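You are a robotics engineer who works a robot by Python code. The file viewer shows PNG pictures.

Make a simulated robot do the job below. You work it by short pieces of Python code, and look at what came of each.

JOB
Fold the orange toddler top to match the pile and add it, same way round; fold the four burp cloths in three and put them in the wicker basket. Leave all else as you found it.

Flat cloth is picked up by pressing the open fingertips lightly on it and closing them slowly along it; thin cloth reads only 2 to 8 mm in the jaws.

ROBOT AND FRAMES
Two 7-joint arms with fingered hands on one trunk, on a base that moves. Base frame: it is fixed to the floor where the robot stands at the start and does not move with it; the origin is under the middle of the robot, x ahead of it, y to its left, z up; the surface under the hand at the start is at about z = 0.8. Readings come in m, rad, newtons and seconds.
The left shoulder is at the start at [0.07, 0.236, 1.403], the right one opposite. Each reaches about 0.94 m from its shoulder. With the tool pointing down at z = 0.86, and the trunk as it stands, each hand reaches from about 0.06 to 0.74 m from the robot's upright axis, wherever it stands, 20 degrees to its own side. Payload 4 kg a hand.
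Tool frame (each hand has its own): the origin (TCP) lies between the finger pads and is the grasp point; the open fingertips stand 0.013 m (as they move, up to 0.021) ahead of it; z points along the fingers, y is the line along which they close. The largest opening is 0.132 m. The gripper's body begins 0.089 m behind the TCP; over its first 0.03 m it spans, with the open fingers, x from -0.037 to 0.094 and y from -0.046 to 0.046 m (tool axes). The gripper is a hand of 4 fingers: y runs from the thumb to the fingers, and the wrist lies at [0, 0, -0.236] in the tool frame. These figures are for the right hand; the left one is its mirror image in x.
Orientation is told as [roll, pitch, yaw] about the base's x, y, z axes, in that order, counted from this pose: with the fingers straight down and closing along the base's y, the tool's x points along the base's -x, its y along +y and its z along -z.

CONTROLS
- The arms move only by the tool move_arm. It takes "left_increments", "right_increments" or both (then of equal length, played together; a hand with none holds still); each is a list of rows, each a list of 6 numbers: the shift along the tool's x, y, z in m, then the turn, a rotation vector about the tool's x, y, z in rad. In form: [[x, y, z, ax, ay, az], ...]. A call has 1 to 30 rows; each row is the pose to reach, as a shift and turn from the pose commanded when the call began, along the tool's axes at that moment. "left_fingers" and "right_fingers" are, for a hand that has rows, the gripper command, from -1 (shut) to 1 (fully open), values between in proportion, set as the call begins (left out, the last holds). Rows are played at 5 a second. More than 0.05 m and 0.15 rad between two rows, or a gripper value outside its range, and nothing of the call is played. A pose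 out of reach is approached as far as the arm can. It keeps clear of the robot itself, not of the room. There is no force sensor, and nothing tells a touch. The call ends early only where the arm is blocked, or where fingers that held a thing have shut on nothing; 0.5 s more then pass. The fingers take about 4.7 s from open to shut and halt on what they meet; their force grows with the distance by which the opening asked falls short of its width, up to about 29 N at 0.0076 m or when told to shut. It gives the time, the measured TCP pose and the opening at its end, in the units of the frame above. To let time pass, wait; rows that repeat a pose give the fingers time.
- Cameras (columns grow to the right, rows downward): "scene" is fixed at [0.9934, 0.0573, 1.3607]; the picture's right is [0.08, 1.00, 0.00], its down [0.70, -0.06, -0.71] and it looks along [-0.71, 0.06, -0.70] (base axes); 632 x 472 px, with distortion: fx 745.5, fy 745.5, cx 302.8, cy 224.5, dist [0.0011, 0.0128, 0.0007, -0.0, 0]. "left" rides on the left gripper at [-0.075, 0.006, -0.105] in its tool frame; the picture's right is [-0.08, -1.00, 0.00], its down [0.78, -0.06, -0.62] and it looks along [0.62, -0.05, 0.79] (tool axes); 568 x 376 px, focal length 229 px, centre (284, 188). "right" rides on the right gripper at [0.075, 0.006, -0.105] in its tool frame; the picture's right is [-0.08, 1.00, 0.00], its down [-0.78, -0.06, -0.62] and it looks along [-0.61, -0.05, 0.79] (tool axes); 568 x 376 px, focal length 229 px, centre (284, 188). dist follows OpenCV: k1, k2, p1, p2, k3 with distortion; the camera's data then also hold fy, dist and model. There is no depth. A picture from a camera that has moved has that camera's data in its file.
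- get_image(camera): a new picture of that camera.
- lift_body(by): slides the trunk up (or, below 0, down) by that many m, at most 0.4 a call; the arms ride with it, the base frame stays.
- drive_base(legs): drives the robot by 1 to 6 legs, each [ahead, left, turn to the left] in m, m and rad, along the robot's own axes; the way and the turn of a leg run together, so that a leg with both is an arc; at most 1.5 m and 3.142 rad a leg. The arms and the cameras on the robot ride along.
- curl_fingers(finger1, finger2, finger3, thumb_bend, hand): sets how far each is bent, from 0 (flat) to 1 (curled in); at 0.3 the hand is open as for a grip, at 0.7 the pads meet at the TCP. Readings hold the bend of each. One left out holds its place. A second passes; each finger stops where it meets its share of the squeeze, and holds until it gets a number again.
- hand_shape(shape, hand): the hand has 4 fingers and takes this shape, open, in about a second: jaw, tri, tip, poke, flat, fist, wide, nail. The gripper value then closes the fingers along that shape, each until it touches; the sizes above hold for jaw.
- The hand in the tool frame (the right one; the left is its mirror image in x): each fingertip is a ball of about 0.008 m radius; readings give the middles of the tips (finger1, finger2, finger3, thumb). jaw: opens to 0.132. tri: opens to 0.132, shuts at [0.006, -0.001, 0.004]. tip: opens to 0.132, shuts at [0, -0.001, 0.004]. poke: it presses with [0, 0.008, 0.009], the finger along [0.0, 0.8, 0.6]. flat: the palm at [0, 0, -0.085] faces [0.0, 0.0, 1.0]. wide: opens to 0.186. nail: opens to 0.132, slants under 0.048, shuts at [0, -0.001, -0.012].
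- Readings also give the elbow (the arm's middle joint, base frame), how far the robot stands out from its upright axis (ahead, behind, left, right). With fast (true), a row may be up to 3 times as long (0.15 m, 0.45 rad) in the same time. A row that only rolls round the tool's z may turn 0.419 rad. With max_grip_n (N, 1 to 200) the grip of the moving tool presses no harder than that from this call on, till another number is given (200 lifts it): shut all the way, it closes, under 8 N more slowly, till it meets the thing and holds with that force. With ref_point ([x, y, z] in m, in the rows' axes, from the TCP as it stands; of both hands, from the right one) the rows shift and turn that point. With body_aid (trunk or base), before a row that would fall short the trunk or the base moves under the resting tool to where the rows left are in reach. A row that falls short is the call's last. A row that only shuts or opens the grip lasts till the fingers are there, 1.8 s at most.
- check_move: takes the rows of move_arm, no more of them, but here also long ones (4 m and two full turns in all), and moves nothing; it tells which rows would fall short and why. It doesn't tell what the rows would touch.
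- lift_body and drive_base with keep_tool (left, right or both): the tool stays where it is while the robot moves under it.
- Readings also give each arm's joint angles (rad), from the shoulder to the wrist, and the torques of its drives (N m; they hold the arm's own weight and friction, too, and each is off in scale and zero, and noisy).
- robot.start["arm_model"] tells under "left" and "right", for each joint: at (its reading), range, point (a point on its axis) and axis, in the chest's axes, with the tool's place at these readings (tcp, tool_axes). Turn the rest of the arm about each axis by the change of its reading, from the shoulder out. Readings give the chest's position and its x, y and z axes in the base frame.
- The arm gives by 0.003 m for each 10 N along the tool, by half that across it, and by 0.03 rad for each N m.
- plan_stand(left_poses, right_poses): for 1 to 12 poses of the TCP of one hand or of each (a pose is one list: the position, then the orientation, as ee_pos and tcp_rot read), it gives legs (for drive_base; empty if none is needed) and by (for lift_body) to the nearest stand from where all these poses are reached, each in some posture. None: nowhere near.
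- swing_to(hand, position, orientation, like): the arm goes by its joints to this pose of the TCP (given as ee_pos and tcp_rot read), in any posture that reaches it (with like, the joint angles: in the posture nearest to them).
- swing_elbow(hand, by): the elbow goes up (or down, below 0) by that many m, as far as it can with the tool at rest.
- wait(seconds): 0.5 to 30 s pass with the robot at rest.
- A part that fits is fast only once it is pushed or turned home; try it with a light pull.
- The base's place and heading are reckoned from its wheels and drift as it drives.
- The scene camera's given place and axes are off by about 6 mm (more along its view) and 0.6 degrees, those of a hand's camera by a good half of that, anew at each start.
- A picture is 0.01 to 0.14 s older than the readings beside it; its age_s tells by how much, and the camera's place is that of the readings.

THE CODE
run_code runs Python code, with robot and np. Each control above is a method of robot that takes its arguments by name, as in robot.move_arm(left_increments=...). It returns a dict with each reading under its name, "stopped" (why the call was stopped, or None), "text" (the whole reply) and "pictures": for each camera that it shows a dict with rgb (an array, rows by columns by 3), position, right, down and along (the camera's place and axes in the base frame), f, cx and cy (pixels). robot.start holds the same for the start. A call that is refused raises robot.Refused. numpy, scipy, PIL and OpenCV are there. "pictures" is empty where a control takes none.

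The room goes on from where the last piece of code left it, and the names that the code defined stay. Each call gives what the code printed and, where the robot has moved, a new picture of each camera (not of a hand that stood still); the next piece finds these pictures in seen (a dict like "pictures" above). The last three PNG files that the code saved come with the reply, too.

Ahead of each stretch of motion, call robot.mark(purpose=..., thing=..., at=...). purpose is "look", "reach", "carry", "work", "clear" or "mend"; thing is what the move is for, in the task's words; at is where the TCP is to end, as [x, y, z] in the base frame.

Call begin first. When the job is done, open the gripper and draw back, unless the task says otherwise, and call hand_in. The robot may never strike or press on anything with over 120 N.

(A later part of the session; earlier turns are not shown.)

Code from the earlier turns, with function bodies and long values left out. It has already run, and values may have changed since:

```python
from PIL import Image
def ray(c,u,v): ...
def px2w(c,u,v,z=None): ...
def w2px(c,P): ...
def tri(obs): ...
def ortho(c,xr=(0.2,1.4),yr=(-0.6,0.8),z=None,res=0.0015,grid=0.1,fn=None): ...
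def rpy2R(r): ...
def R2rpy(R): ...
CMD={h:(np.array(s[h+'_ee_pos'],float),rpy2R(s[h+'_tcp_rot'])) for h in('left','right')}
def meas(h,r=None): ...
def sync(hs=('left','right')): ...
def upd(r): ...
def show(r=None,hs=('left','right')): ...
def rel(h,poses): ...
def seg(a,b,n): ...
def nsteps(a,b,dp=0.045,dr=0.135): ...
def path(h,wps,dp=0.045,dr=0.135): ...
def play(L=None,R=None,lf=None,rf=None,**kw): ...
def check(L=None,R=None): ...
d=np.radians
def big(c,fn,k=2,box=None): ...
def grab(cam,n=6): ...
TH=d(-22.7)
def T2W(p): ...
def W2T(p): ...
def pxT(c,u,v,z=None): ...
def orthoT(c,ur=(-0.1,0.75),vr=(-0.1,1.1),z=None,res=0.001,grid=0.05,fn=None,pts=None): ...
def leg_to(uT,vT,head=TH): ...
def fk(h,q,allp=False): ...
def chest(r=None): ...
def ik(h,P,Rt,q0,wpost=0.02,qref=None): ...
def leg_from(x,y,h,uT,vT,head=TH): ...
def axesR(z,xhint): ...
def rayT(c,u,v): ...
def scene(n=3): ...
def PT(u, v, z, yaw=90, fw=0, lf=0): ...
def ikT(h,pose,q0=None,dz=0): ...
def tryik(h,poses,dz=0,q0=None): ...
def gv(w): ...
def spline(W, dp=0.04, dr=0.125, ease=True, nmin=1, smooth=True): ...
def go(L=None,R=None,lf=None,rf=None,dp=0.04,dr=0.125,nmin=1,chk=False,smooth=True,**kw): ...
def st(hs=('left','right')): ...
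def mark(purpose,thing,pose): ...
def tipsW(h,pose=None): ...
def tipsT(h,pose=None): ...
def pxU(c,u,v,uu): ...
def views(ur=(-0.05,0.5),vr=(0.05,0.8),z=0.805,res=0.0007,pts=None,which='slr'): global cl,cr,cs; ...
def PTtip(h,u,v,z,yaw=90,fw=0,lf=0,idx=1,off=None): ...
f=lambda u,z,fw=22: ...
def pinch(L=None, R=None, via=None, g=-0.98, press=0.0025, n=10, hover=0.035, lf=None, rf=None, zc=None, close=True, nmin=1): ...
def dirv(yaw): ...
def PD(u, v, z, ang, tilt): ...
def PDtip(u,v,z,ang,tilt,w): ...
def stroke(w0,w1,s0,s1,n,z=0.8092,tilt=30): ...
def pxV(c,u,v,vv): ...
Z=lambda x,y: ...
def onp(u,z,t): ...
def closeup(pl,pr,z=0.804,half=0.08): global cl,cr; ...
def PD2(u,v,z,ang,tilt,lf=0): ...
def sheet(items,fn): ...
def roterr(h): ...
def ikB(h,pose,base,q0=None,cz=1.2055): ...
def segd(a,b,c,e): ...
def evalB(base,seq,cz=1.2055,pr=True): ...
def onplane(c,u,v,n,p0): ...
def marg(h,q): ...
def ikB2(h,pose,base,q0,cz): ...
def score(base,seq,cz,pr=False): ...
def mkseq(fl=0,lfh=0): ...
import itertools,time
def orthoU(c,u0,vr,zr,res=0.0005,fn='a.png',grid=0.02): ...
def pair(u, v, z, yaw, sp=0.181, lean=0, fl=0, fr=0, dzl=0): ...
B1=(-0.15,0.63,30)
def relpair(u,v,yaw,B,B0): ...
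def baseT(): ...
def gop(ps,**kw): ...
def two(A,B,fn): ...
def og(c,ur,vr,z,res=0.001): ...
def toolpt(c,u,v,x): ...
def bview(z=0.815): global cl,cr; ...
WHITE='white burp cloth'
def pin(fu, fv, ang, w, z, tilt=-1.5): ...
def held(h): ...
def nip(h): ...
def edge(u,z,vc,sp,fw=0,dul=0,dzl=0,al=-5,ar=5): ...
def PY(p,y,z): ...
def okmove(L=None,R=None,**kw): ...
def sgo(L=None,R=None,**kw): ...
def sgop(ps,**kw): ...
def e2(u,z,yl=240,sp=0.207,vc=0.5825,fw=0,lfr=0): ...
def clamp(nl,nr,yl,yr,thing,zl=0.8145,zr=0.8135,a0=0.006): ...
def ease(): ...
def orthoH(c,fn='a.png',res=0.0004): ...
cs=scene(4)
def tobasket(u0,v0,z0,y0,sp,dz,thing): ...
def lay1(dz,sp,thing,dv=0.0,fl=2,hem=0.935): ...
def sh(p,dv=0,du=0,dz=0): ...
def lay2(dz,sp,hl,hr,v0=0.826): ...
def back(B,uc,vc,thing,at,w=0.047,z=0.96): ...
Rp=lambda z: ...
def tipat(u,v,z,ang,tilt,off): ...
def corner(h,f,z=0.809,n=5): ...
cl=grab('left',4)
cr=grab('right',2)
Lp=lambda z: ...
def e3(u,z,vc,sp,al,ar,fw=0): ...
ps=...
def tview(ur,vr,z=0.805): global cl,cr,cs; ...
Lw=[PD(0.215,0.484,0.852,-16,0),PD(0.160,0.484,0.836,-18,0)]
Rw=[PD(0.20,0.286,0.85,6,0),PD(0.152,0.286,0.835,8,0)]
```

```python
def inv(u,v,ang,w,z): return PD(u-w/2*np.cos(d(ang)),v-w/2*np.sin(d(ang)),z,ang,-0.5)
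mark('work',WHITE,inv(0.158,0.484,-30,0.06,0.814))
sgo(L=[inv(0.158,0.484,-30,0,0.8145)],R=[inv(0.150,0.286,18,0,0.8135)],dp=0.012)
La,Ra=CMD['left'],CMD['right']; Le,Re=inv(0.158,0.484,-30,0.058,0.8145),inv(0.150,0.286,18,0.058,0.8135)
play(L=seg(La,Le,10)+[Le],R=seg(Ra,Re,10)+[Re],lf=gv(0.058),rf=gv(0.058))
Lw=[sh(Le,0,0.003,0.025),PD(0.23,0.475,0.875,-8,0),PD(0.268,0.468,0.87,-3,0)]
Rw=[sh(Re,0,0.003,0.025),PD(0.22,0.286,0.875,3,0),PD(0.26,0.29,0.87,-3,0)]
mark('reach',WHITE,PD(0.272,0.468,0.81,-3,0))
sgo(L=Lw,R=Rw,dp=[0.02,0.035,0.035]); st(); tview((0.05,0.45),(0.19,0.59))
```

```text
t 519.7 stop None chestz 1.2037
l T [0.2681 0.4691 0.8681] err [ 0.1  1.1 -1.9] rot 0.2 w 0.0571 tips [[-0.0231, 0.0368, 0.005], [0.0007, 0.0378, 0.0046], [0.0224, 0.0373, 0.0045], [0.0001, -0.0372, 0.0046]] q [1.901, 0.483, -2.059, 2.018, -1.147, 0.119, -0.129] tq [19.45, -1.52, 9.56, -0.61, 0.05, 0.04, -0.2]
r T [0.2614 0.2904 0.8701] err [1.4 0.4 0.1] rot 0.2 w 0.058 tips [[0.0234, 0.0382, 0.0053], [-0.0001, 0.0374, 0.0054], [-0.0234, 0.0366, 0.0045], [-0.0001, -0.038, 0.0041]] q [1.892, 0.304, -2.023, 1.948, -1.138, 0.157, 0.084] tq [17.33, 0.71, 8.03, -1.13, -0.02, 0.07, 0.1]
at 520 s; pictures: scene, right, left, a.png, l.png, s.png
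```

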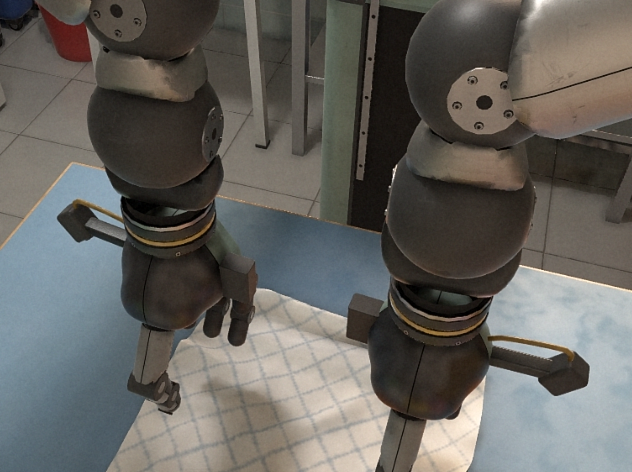

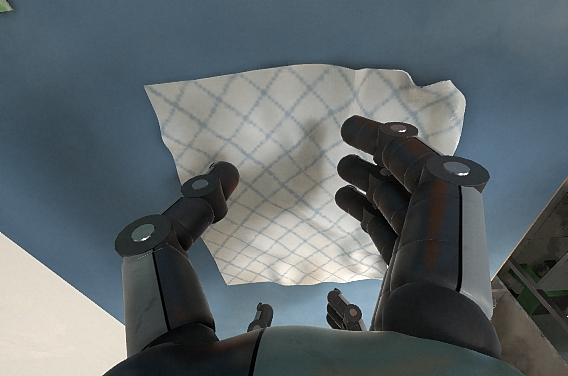

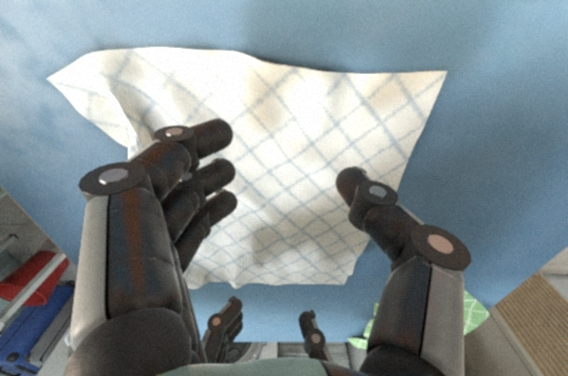

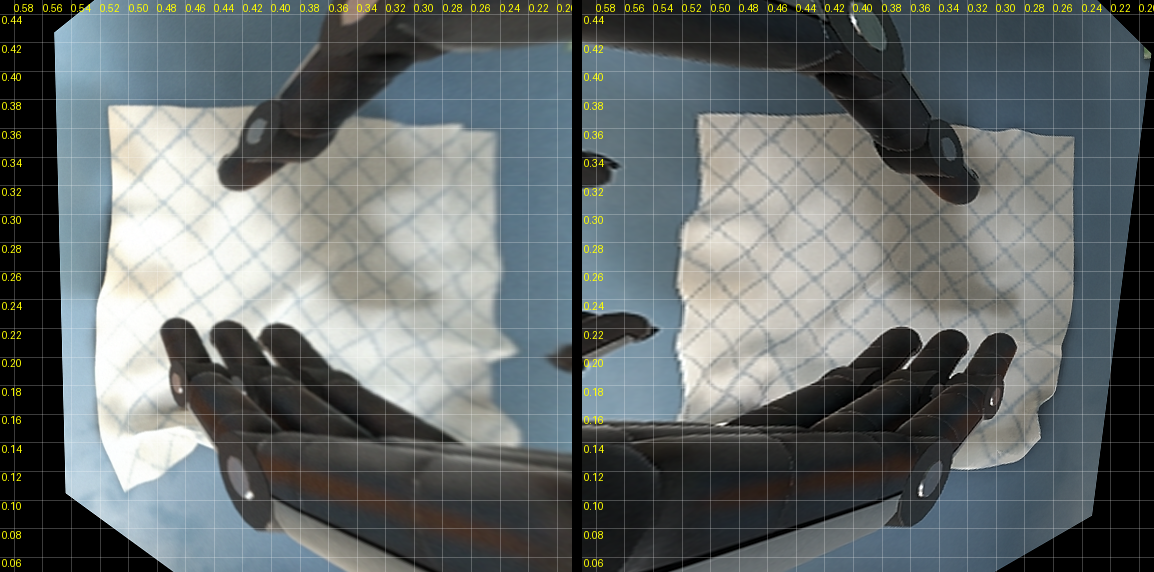

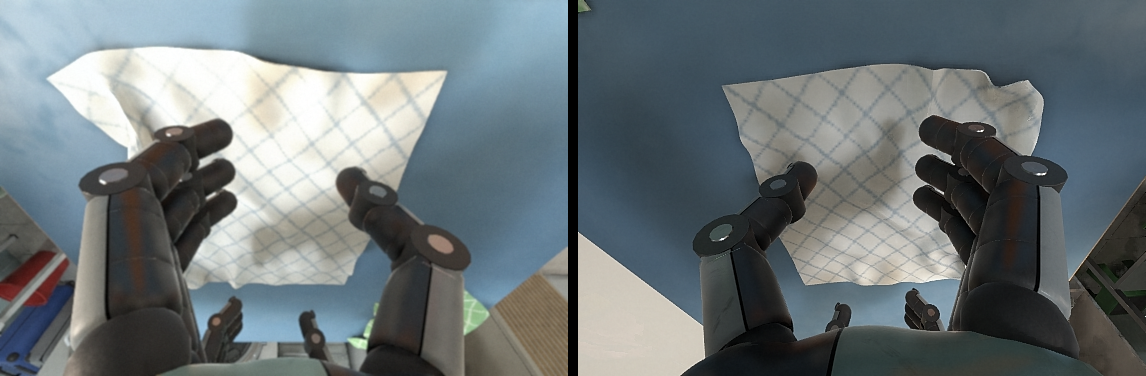

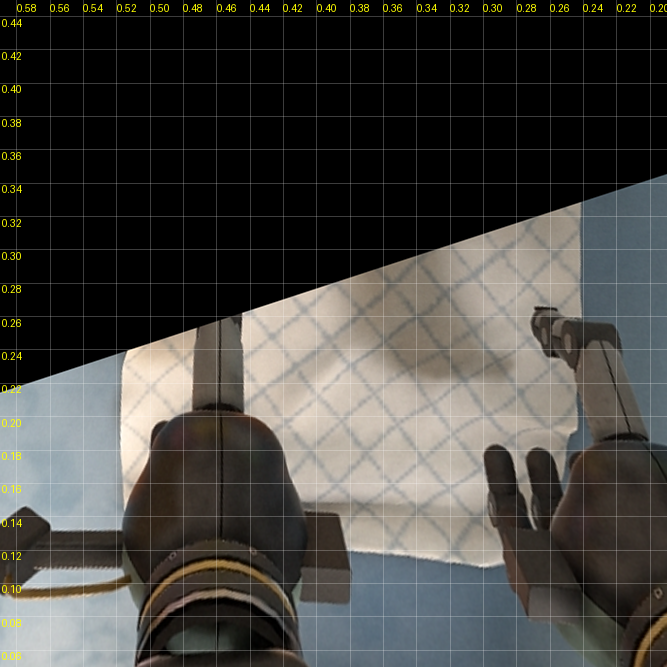

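```python
def linepinch(l,r,ang,thing,w=0.057,zl=0.8115,zr=0.810):
    Lf=lambda z: PD(l[0],l[1],z,ang,-1.0); Rf=lambda z: PD(r[0],r[1],z,ang,-1.0)
    mark('reach',thing,Lf(zl))
    sgo(L=[Lf(0.83),Lf(zl)],R=[Rf(0.83),Rf(zr)],dp=[0.03,0.012])
    play(L=[Lf(zl)]*7,R=[Rf(zr)]*7,lf=gv(0.022),rf=gv(0.022),max_grip_n=7)
    st(); two(Image.fromarray(grab('left',2)['rgb']),Image.fromarray(grab('right',1)['rgb']),'a.png')
    play(L=[Lf(zl+0.001)]*5,R=[Rf(zr+0.001)]*5,lf=-0.98,rf=-0.98,max_grip_n=15)
    print('held',held('left'),held('right')); big(grab('left',2),'l.png',2); big(grab('right',1),'r.png',2)
linepinch((0.281,0.470),(0.268,0.291),-4,WHITE)
```

```text
t 523.8 stop None chestz 1.2027
l T [0.281  0.4708 0.8134] err [-0.   0.8  1.9] rot 0.0 w 0.0195 tips [[-0.0233, 0.016, 0.0041], [-0.0003, 0.0141, 0.0036], [0.0232, 0.0154, 0.0042], [-0.0004, -0.0159, 0.0017]] q [1.801, 0.438, -2.129, 1.894, -1.077, 0.072, -0.223] tq [17.88, -1.65, 6.72, -1.03, 0.26, -0.39, -0.2]
r T [0.2689 0.2917 0.8129] err [0.9 0.7 2.9] rot 0.2 w 0.0193 tips [[0.0225, 0.0158, 0.0038], [-0.0003, 0.0142, 0.0033], [-0.0223, 0.0146, 0.0035], [-0.0006, -0.0152, 0.0018]] q [1.787, 0.265, -2.096, 1.848, -1.065, 0.091, 0.038] tq [16.19, 1.0, 6.04, -0.99, 0.05, -0.21, 0.04]
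held 0.0164 0.0172
at 525 s; pictures: scene, right, left, a.png, l.png, r.png
```

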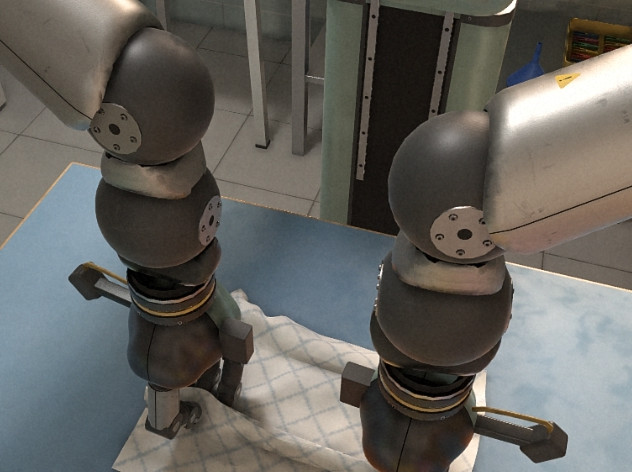

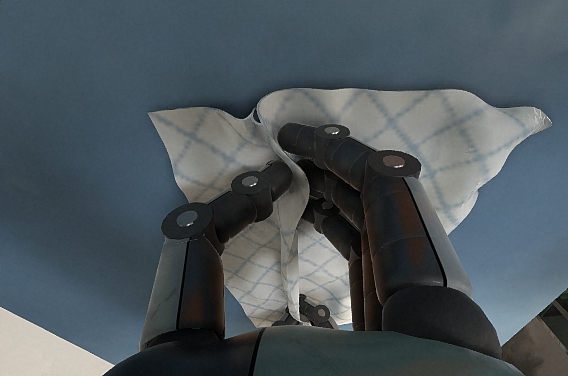

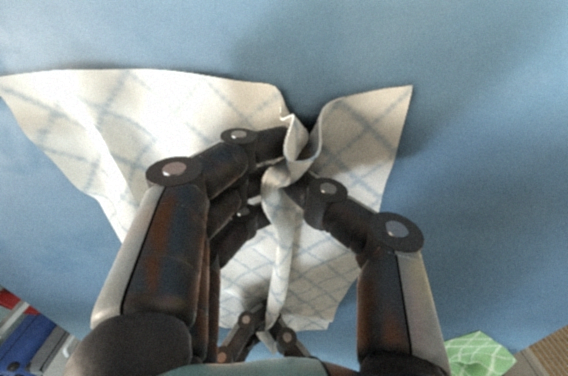

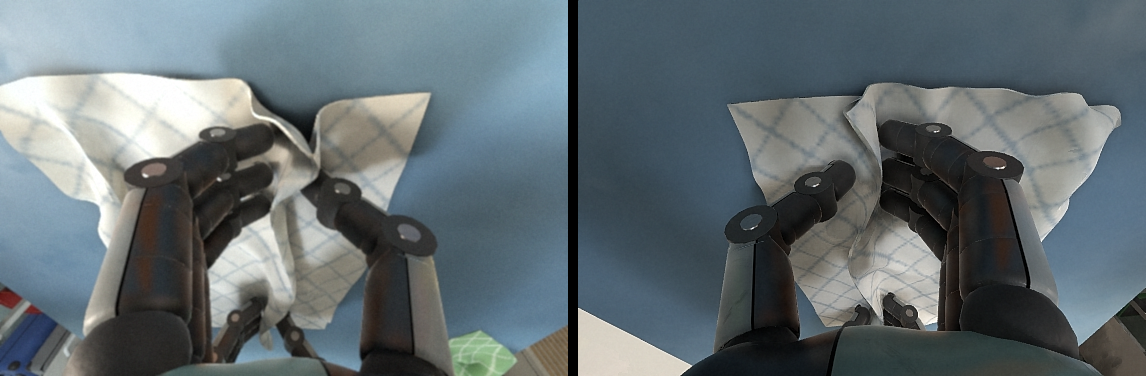

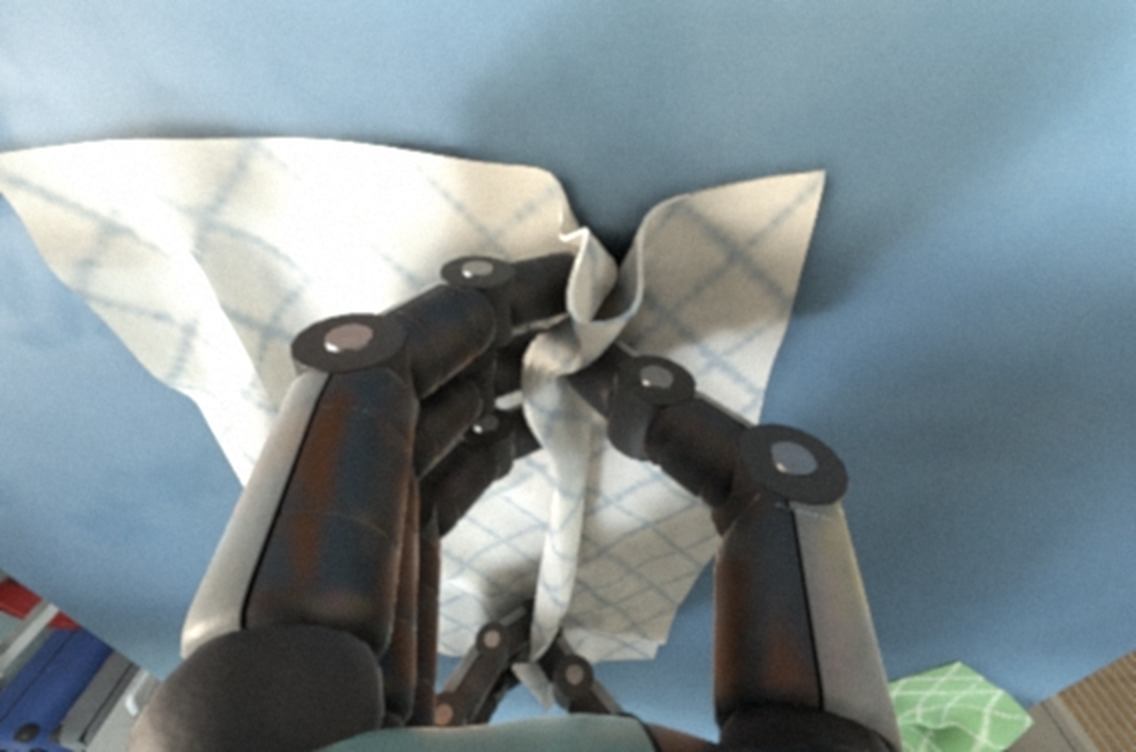

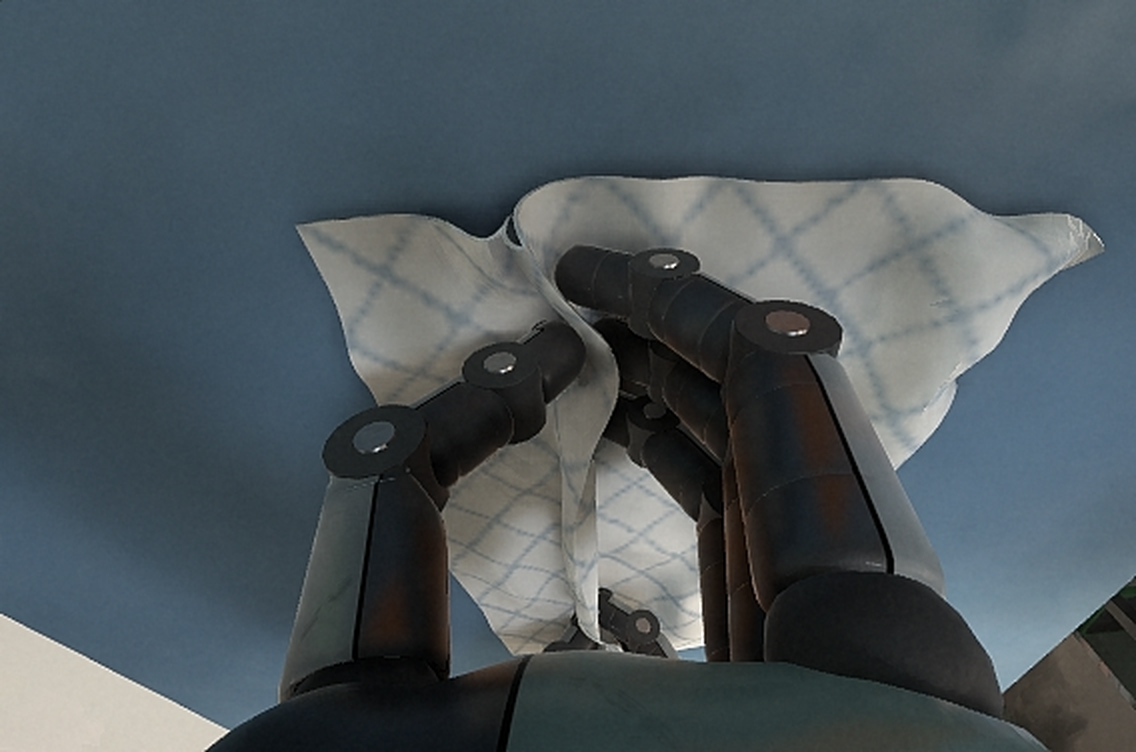

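```python
ease()
ps=[pair(0.268,0.381,0.87,86,sp=0.1795),pair(0.255,0.385,0.97,90,sp=0.18),pair(0.26,0.39,1.045,104,sp=0.18,lean=2,fl=1,fr=1)]
mark('carry',WHITE,pair(0.412,0.91,0.85,180)[0])
sgop(ps,dp=0.028); print(held('left'),held('right'))
time.sleep(1.5); cl=grab('left',3); cr=grab('right',2); cs=scene(2); two(Image.fromarray(cl['rgb']),Image.fromarray(cr['rgb']),'l.png'); orthoH(cs); big(cs,'s.png',1.6)
```

```text
right 0.0181 [[0.0234, 0.0104, 0.0057], [0.0007, 0.0111, 0.0048], [-0.023, 0.0101, 0.0038], [-0.0008, -0.0065, 0.001]]
left 0.0176 [[-0.0234, 0.0082, 0.0041], [0.0007, 0.0112, 0.0042], [0.023, 0.009, 0.0038], [0.0004, -0.006, 0.0007]]
0.018 0.0163
at 533 s; pictures: scene, right, left, l.png, a.png, s.png
```

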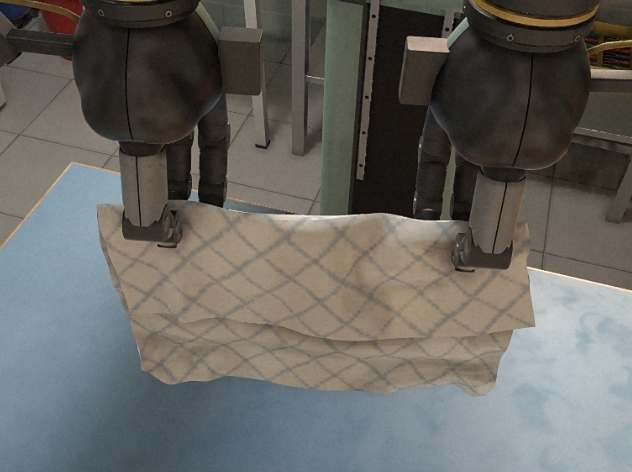

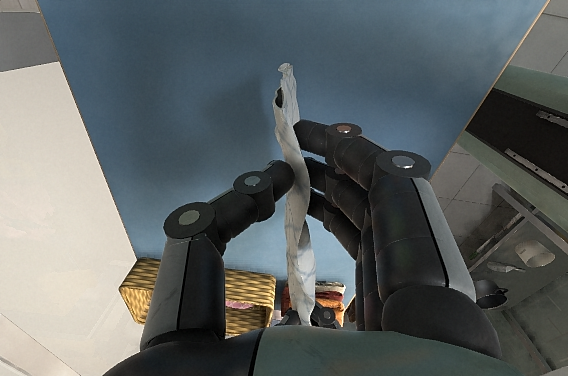

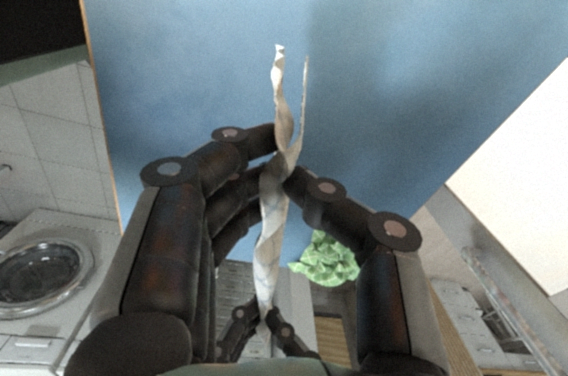

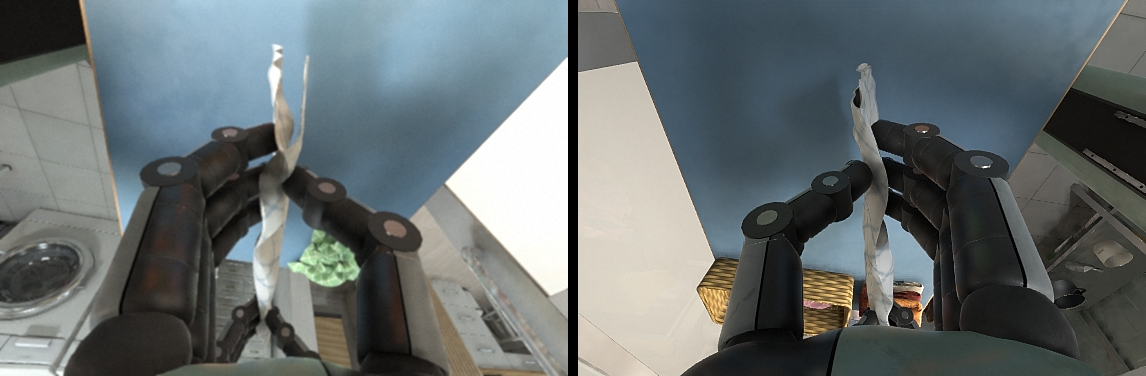

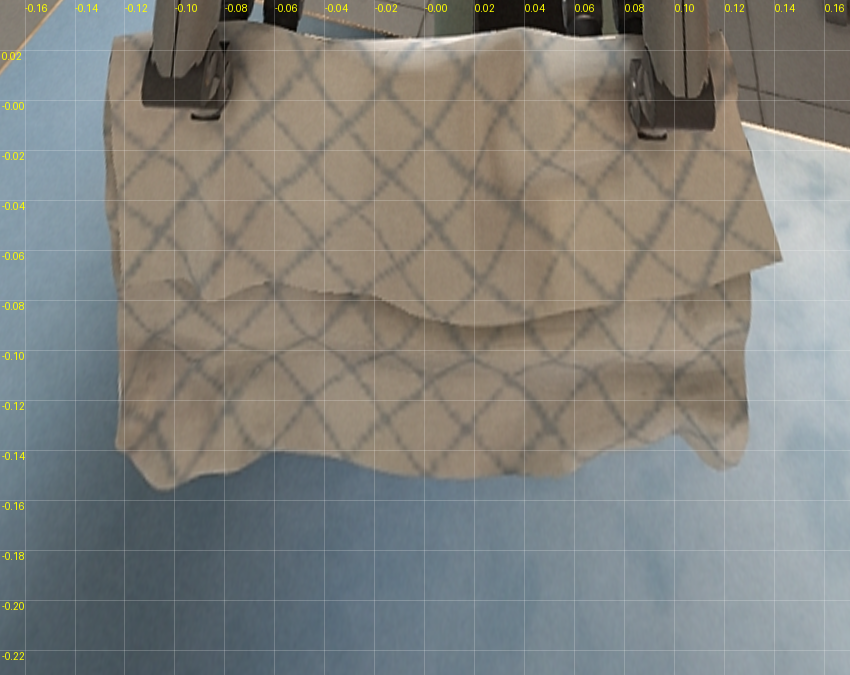

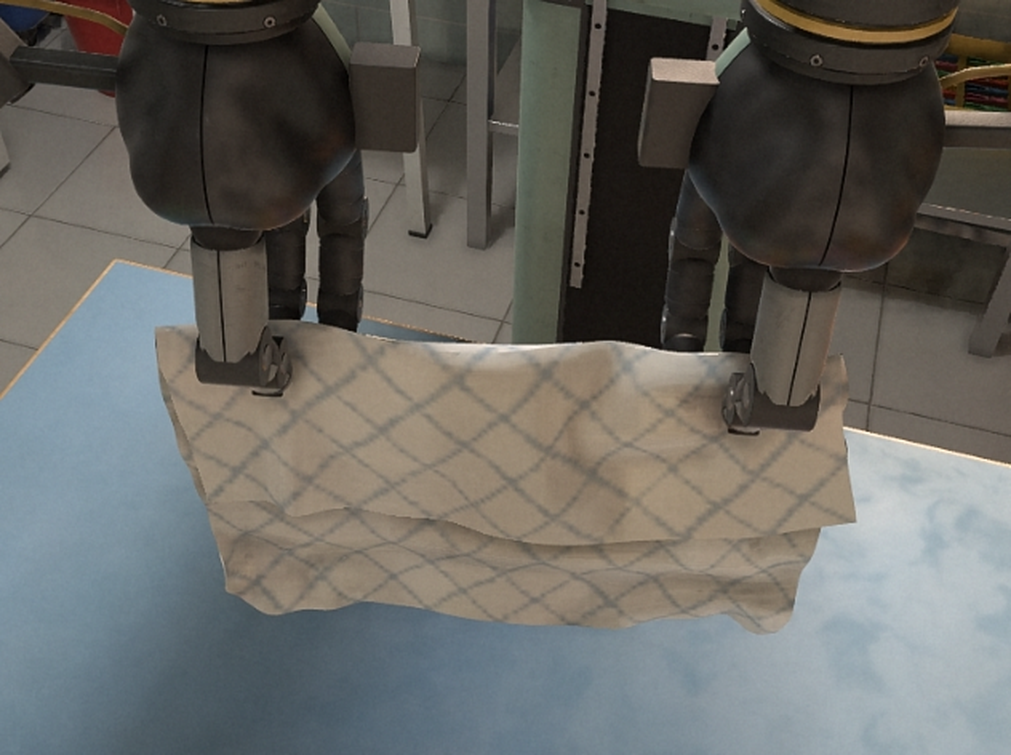

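```python
def tobasket(u0,v0,z0,y0,sp,zend,zc=1.07):
    u1,v1,y1=relpair(0.37,0.70,165,B1,baseT())
    ps=[pair(u0+(u1-u0)*t,v0+(v1-v0)*t,z0+(zc-0.015-z0)*t,y0+(y1-y0)*t,sp=sp,lean=2+3*t,fl=1+3*t,fr=1+2*t) for t in (0.33,0.67,1)]
    sgop(ps,dp=0.035,dr=0.11)
    r=upd(robot.drive_base(legs=[leg_to(B1[0],B1[1],TH+d(B1[2]))])); sync(); print(r['stopped'],baseT()); assert not r['stopped']
    ps=[pair(0.385,0.75,zc,170,sp,lean=8,fl=4,fr=4),pair(0.402,0.82,zc,177,sp,lean=12,fl=4,fr=5),pair(0.413,0.89,zc-0.03,180,sp,lean=14,fl=3,fr=5),pair(0.413,0.91,zend,180,sp,lean=14,fl=3,fr=5)]
    sgop(ps,dp=0.025,dr=0.1); print(held('left'),held('right'))
tobasket(0.26,0.39,1.045,104,0.18,1.005)
time.sleep(1.0); bview(0.83)
```

```text
None (np.float64(-0.150712108349774), np.float64(0.6300436734042856), np.float64(30.148451336700703))
0.018 0.0173
at 542 s; pictures: scene, right, left, l.png, r.png, a.png
```

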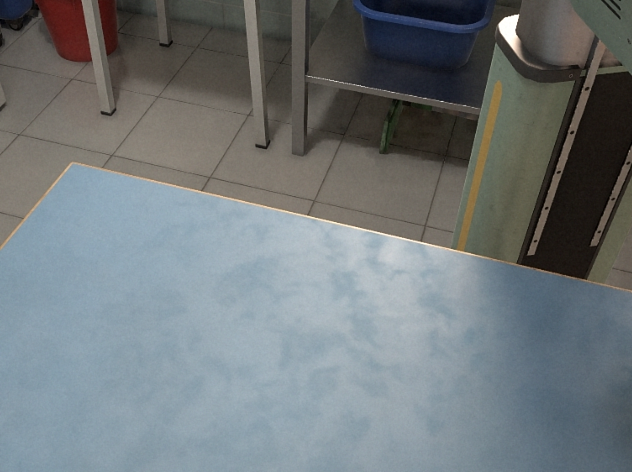

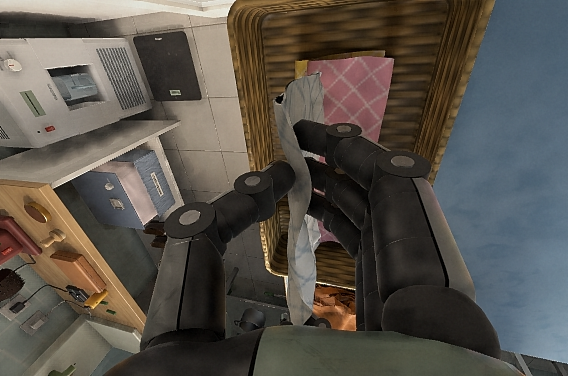

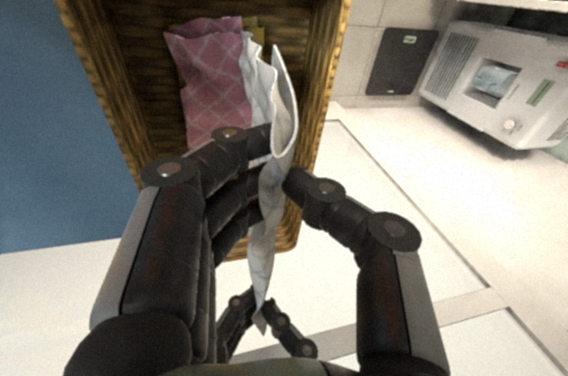

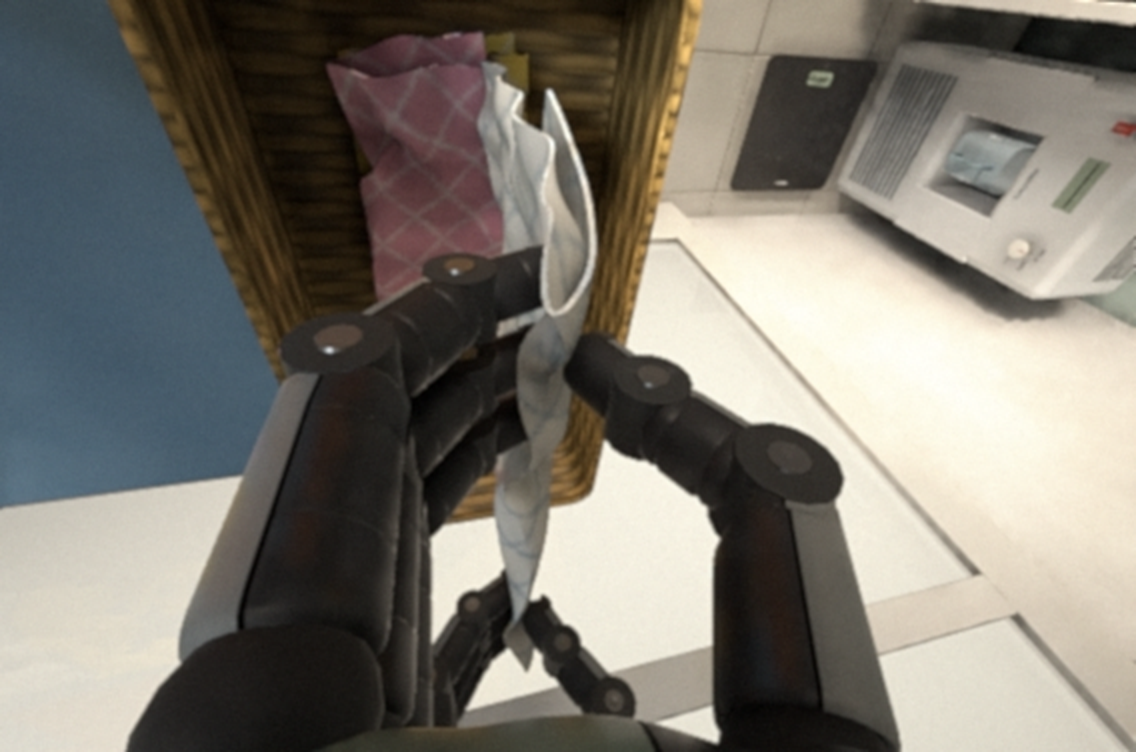

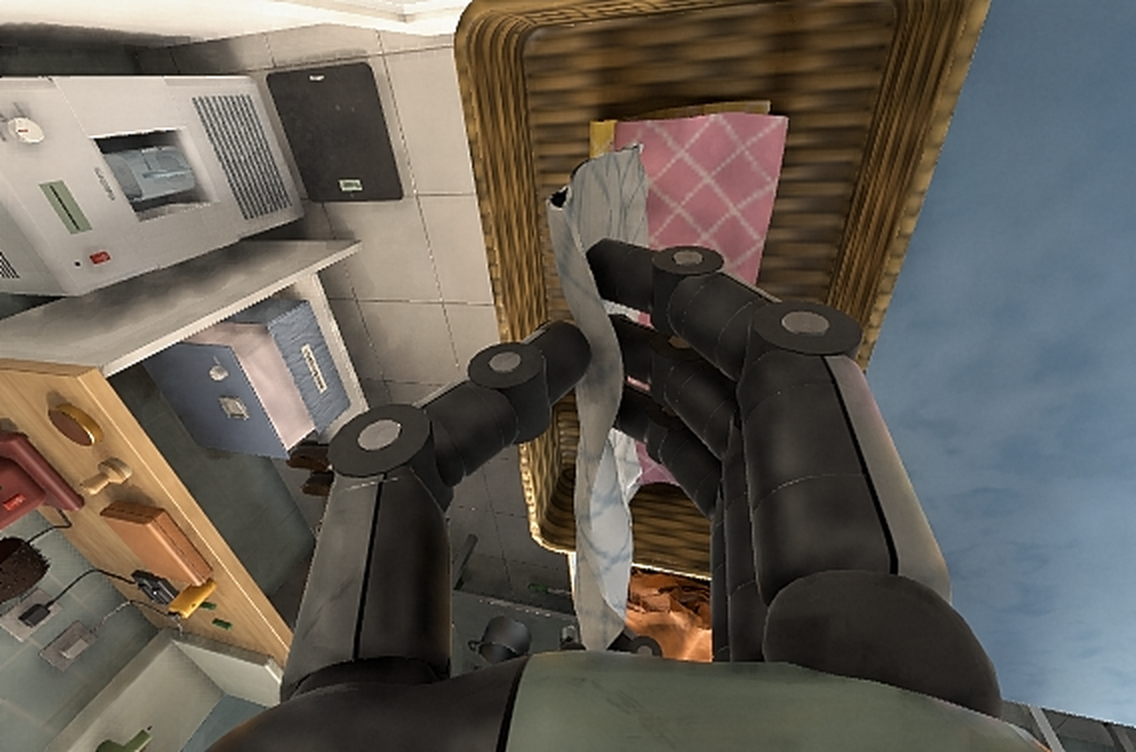

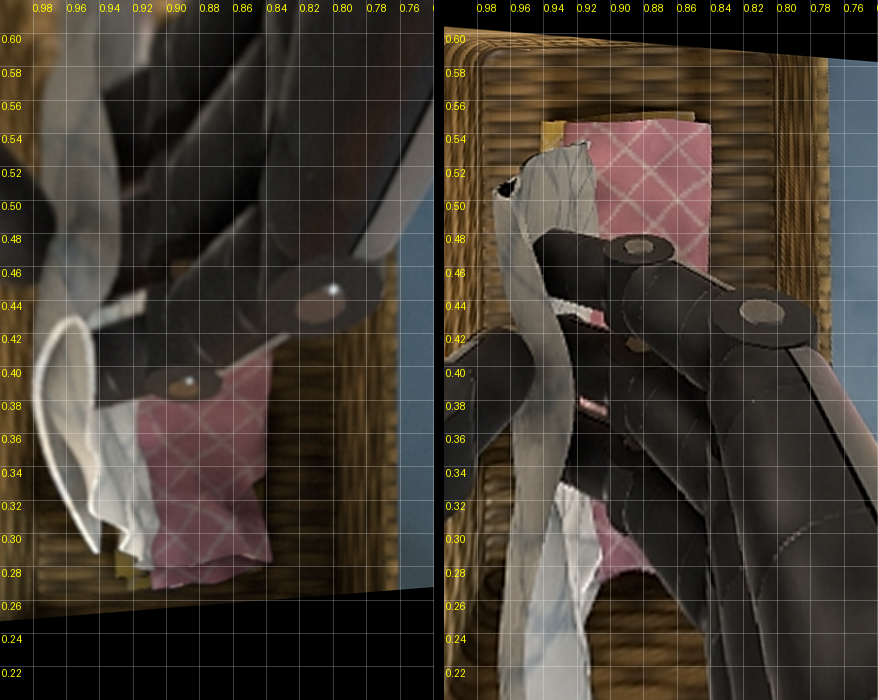

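```python
def lay1b(zs,L,sp,thing,hem=0.922,v2=0.829,h2=0.069):
    z0=zs+L
    ps=[pair(0.413,hem,z0+0.012,180,sp,lean=14,fl=3,fr=5),pair(0.413,hem-0.015,z0-0.004,180,sp,lean=12,fl=3,fr=5),pair(0.413,(hem-0.015+v2)/2,(z0-0.004+zs+h2)/2,180,sp,lean=7,fl=3,fr=5),pair(0.413,v2,zs+h2,180,sp,lean=2,fl=3,fr=4)]
    mark('work',thing,ps[-1][0]); sgop(ps,dp=0.013,dr=0.1); print(held('left'),held('right'))
lay1b(0.829,0.148,0.18,WHITE); bview(0.832)
```

```text
0.018 0.0173
at 545 s; pictures: scene, right, left, l.png, r.png, a.png
```

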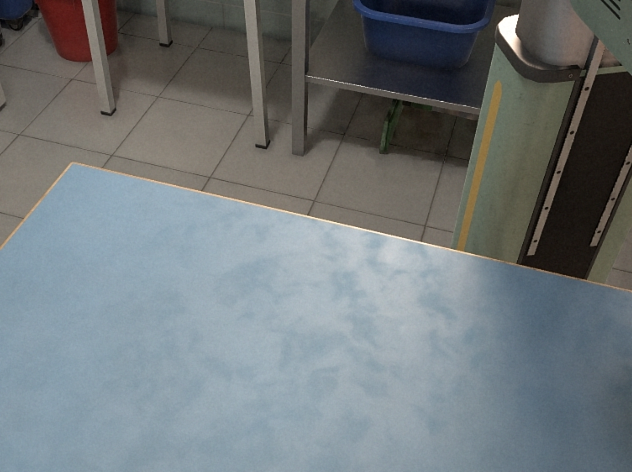

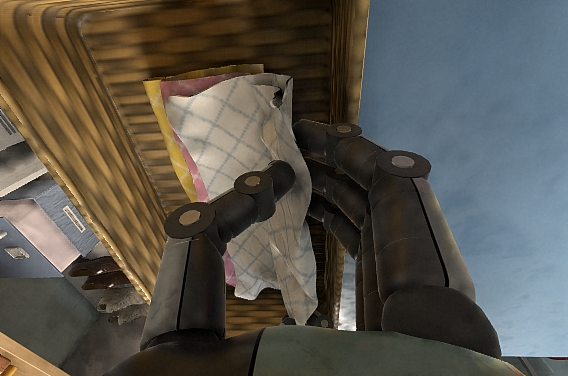

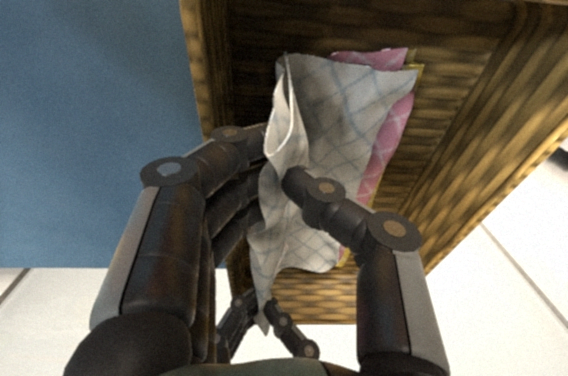

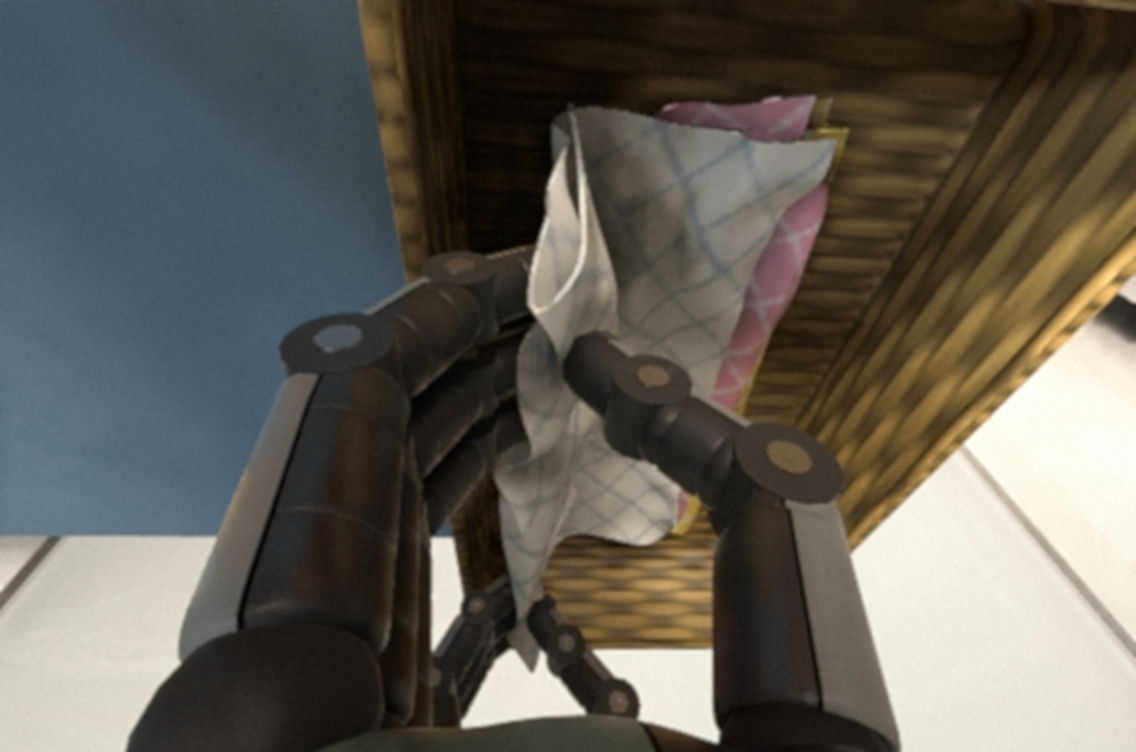

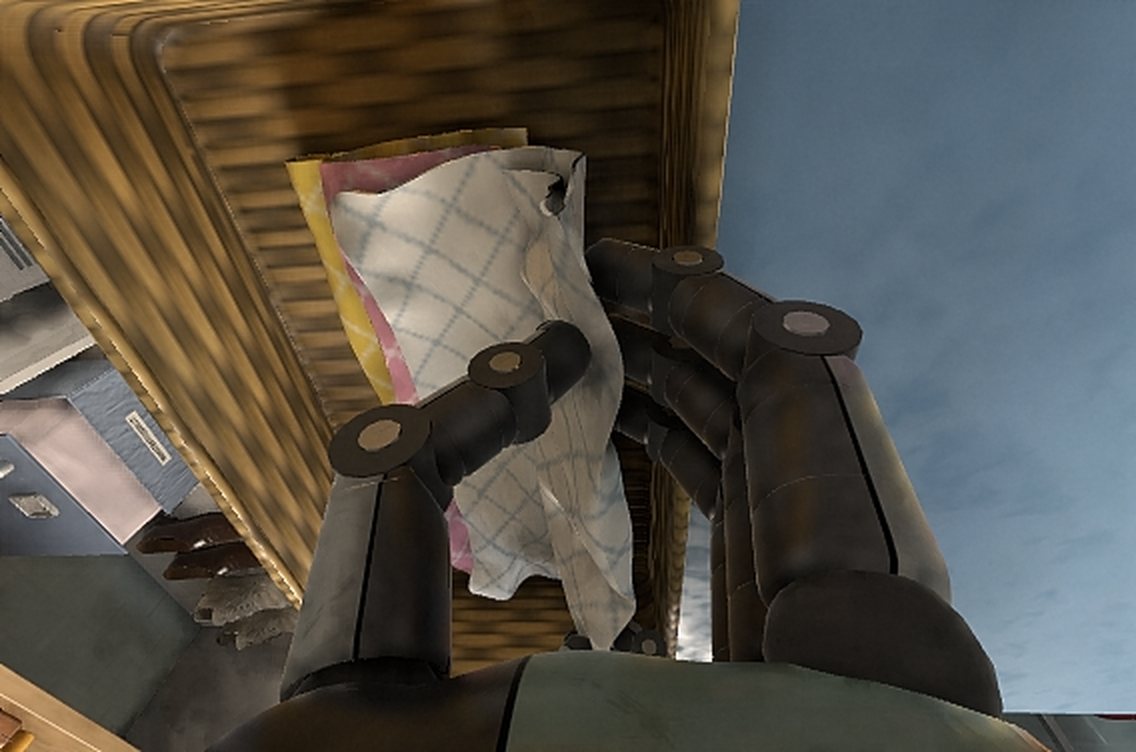

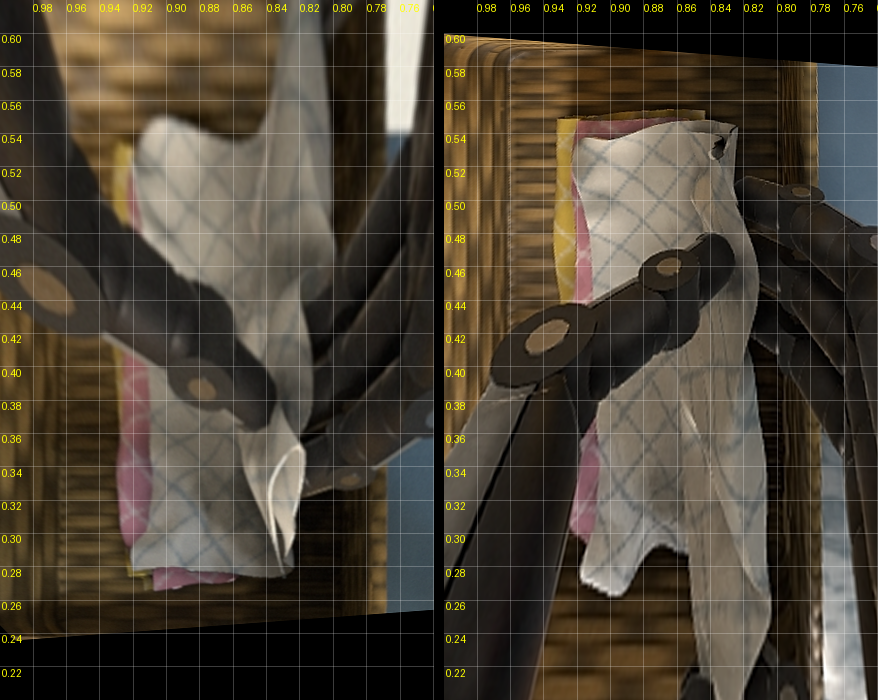

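```python
def lay2b(zs,sp,vl,vr,v0=0.829,h2=0.069):
    out=[]
    for t,hf,ln in((0.40,0.94,3),(0.745,0.68,4),(0.945,0.42,4),(1,0.32,4)):
        a=pair(0.413,v0,zs+h2*hf,180,sp,lean=ln,fl=2,fr=3)
        out.append([sh(a[0],(vl-v0)*t),sh(a[1],(vr-v0)*t)])
    sgop(out,dp=0.014,dr=0.1); print(held('left'),held('right'))
lay2b(0.831,0.18,0.894,0.895); bview(0.836)
```

```text
0.018 0.0173
at 547 s; pictures: scene, right, left, l.png, r.png, a.png
```

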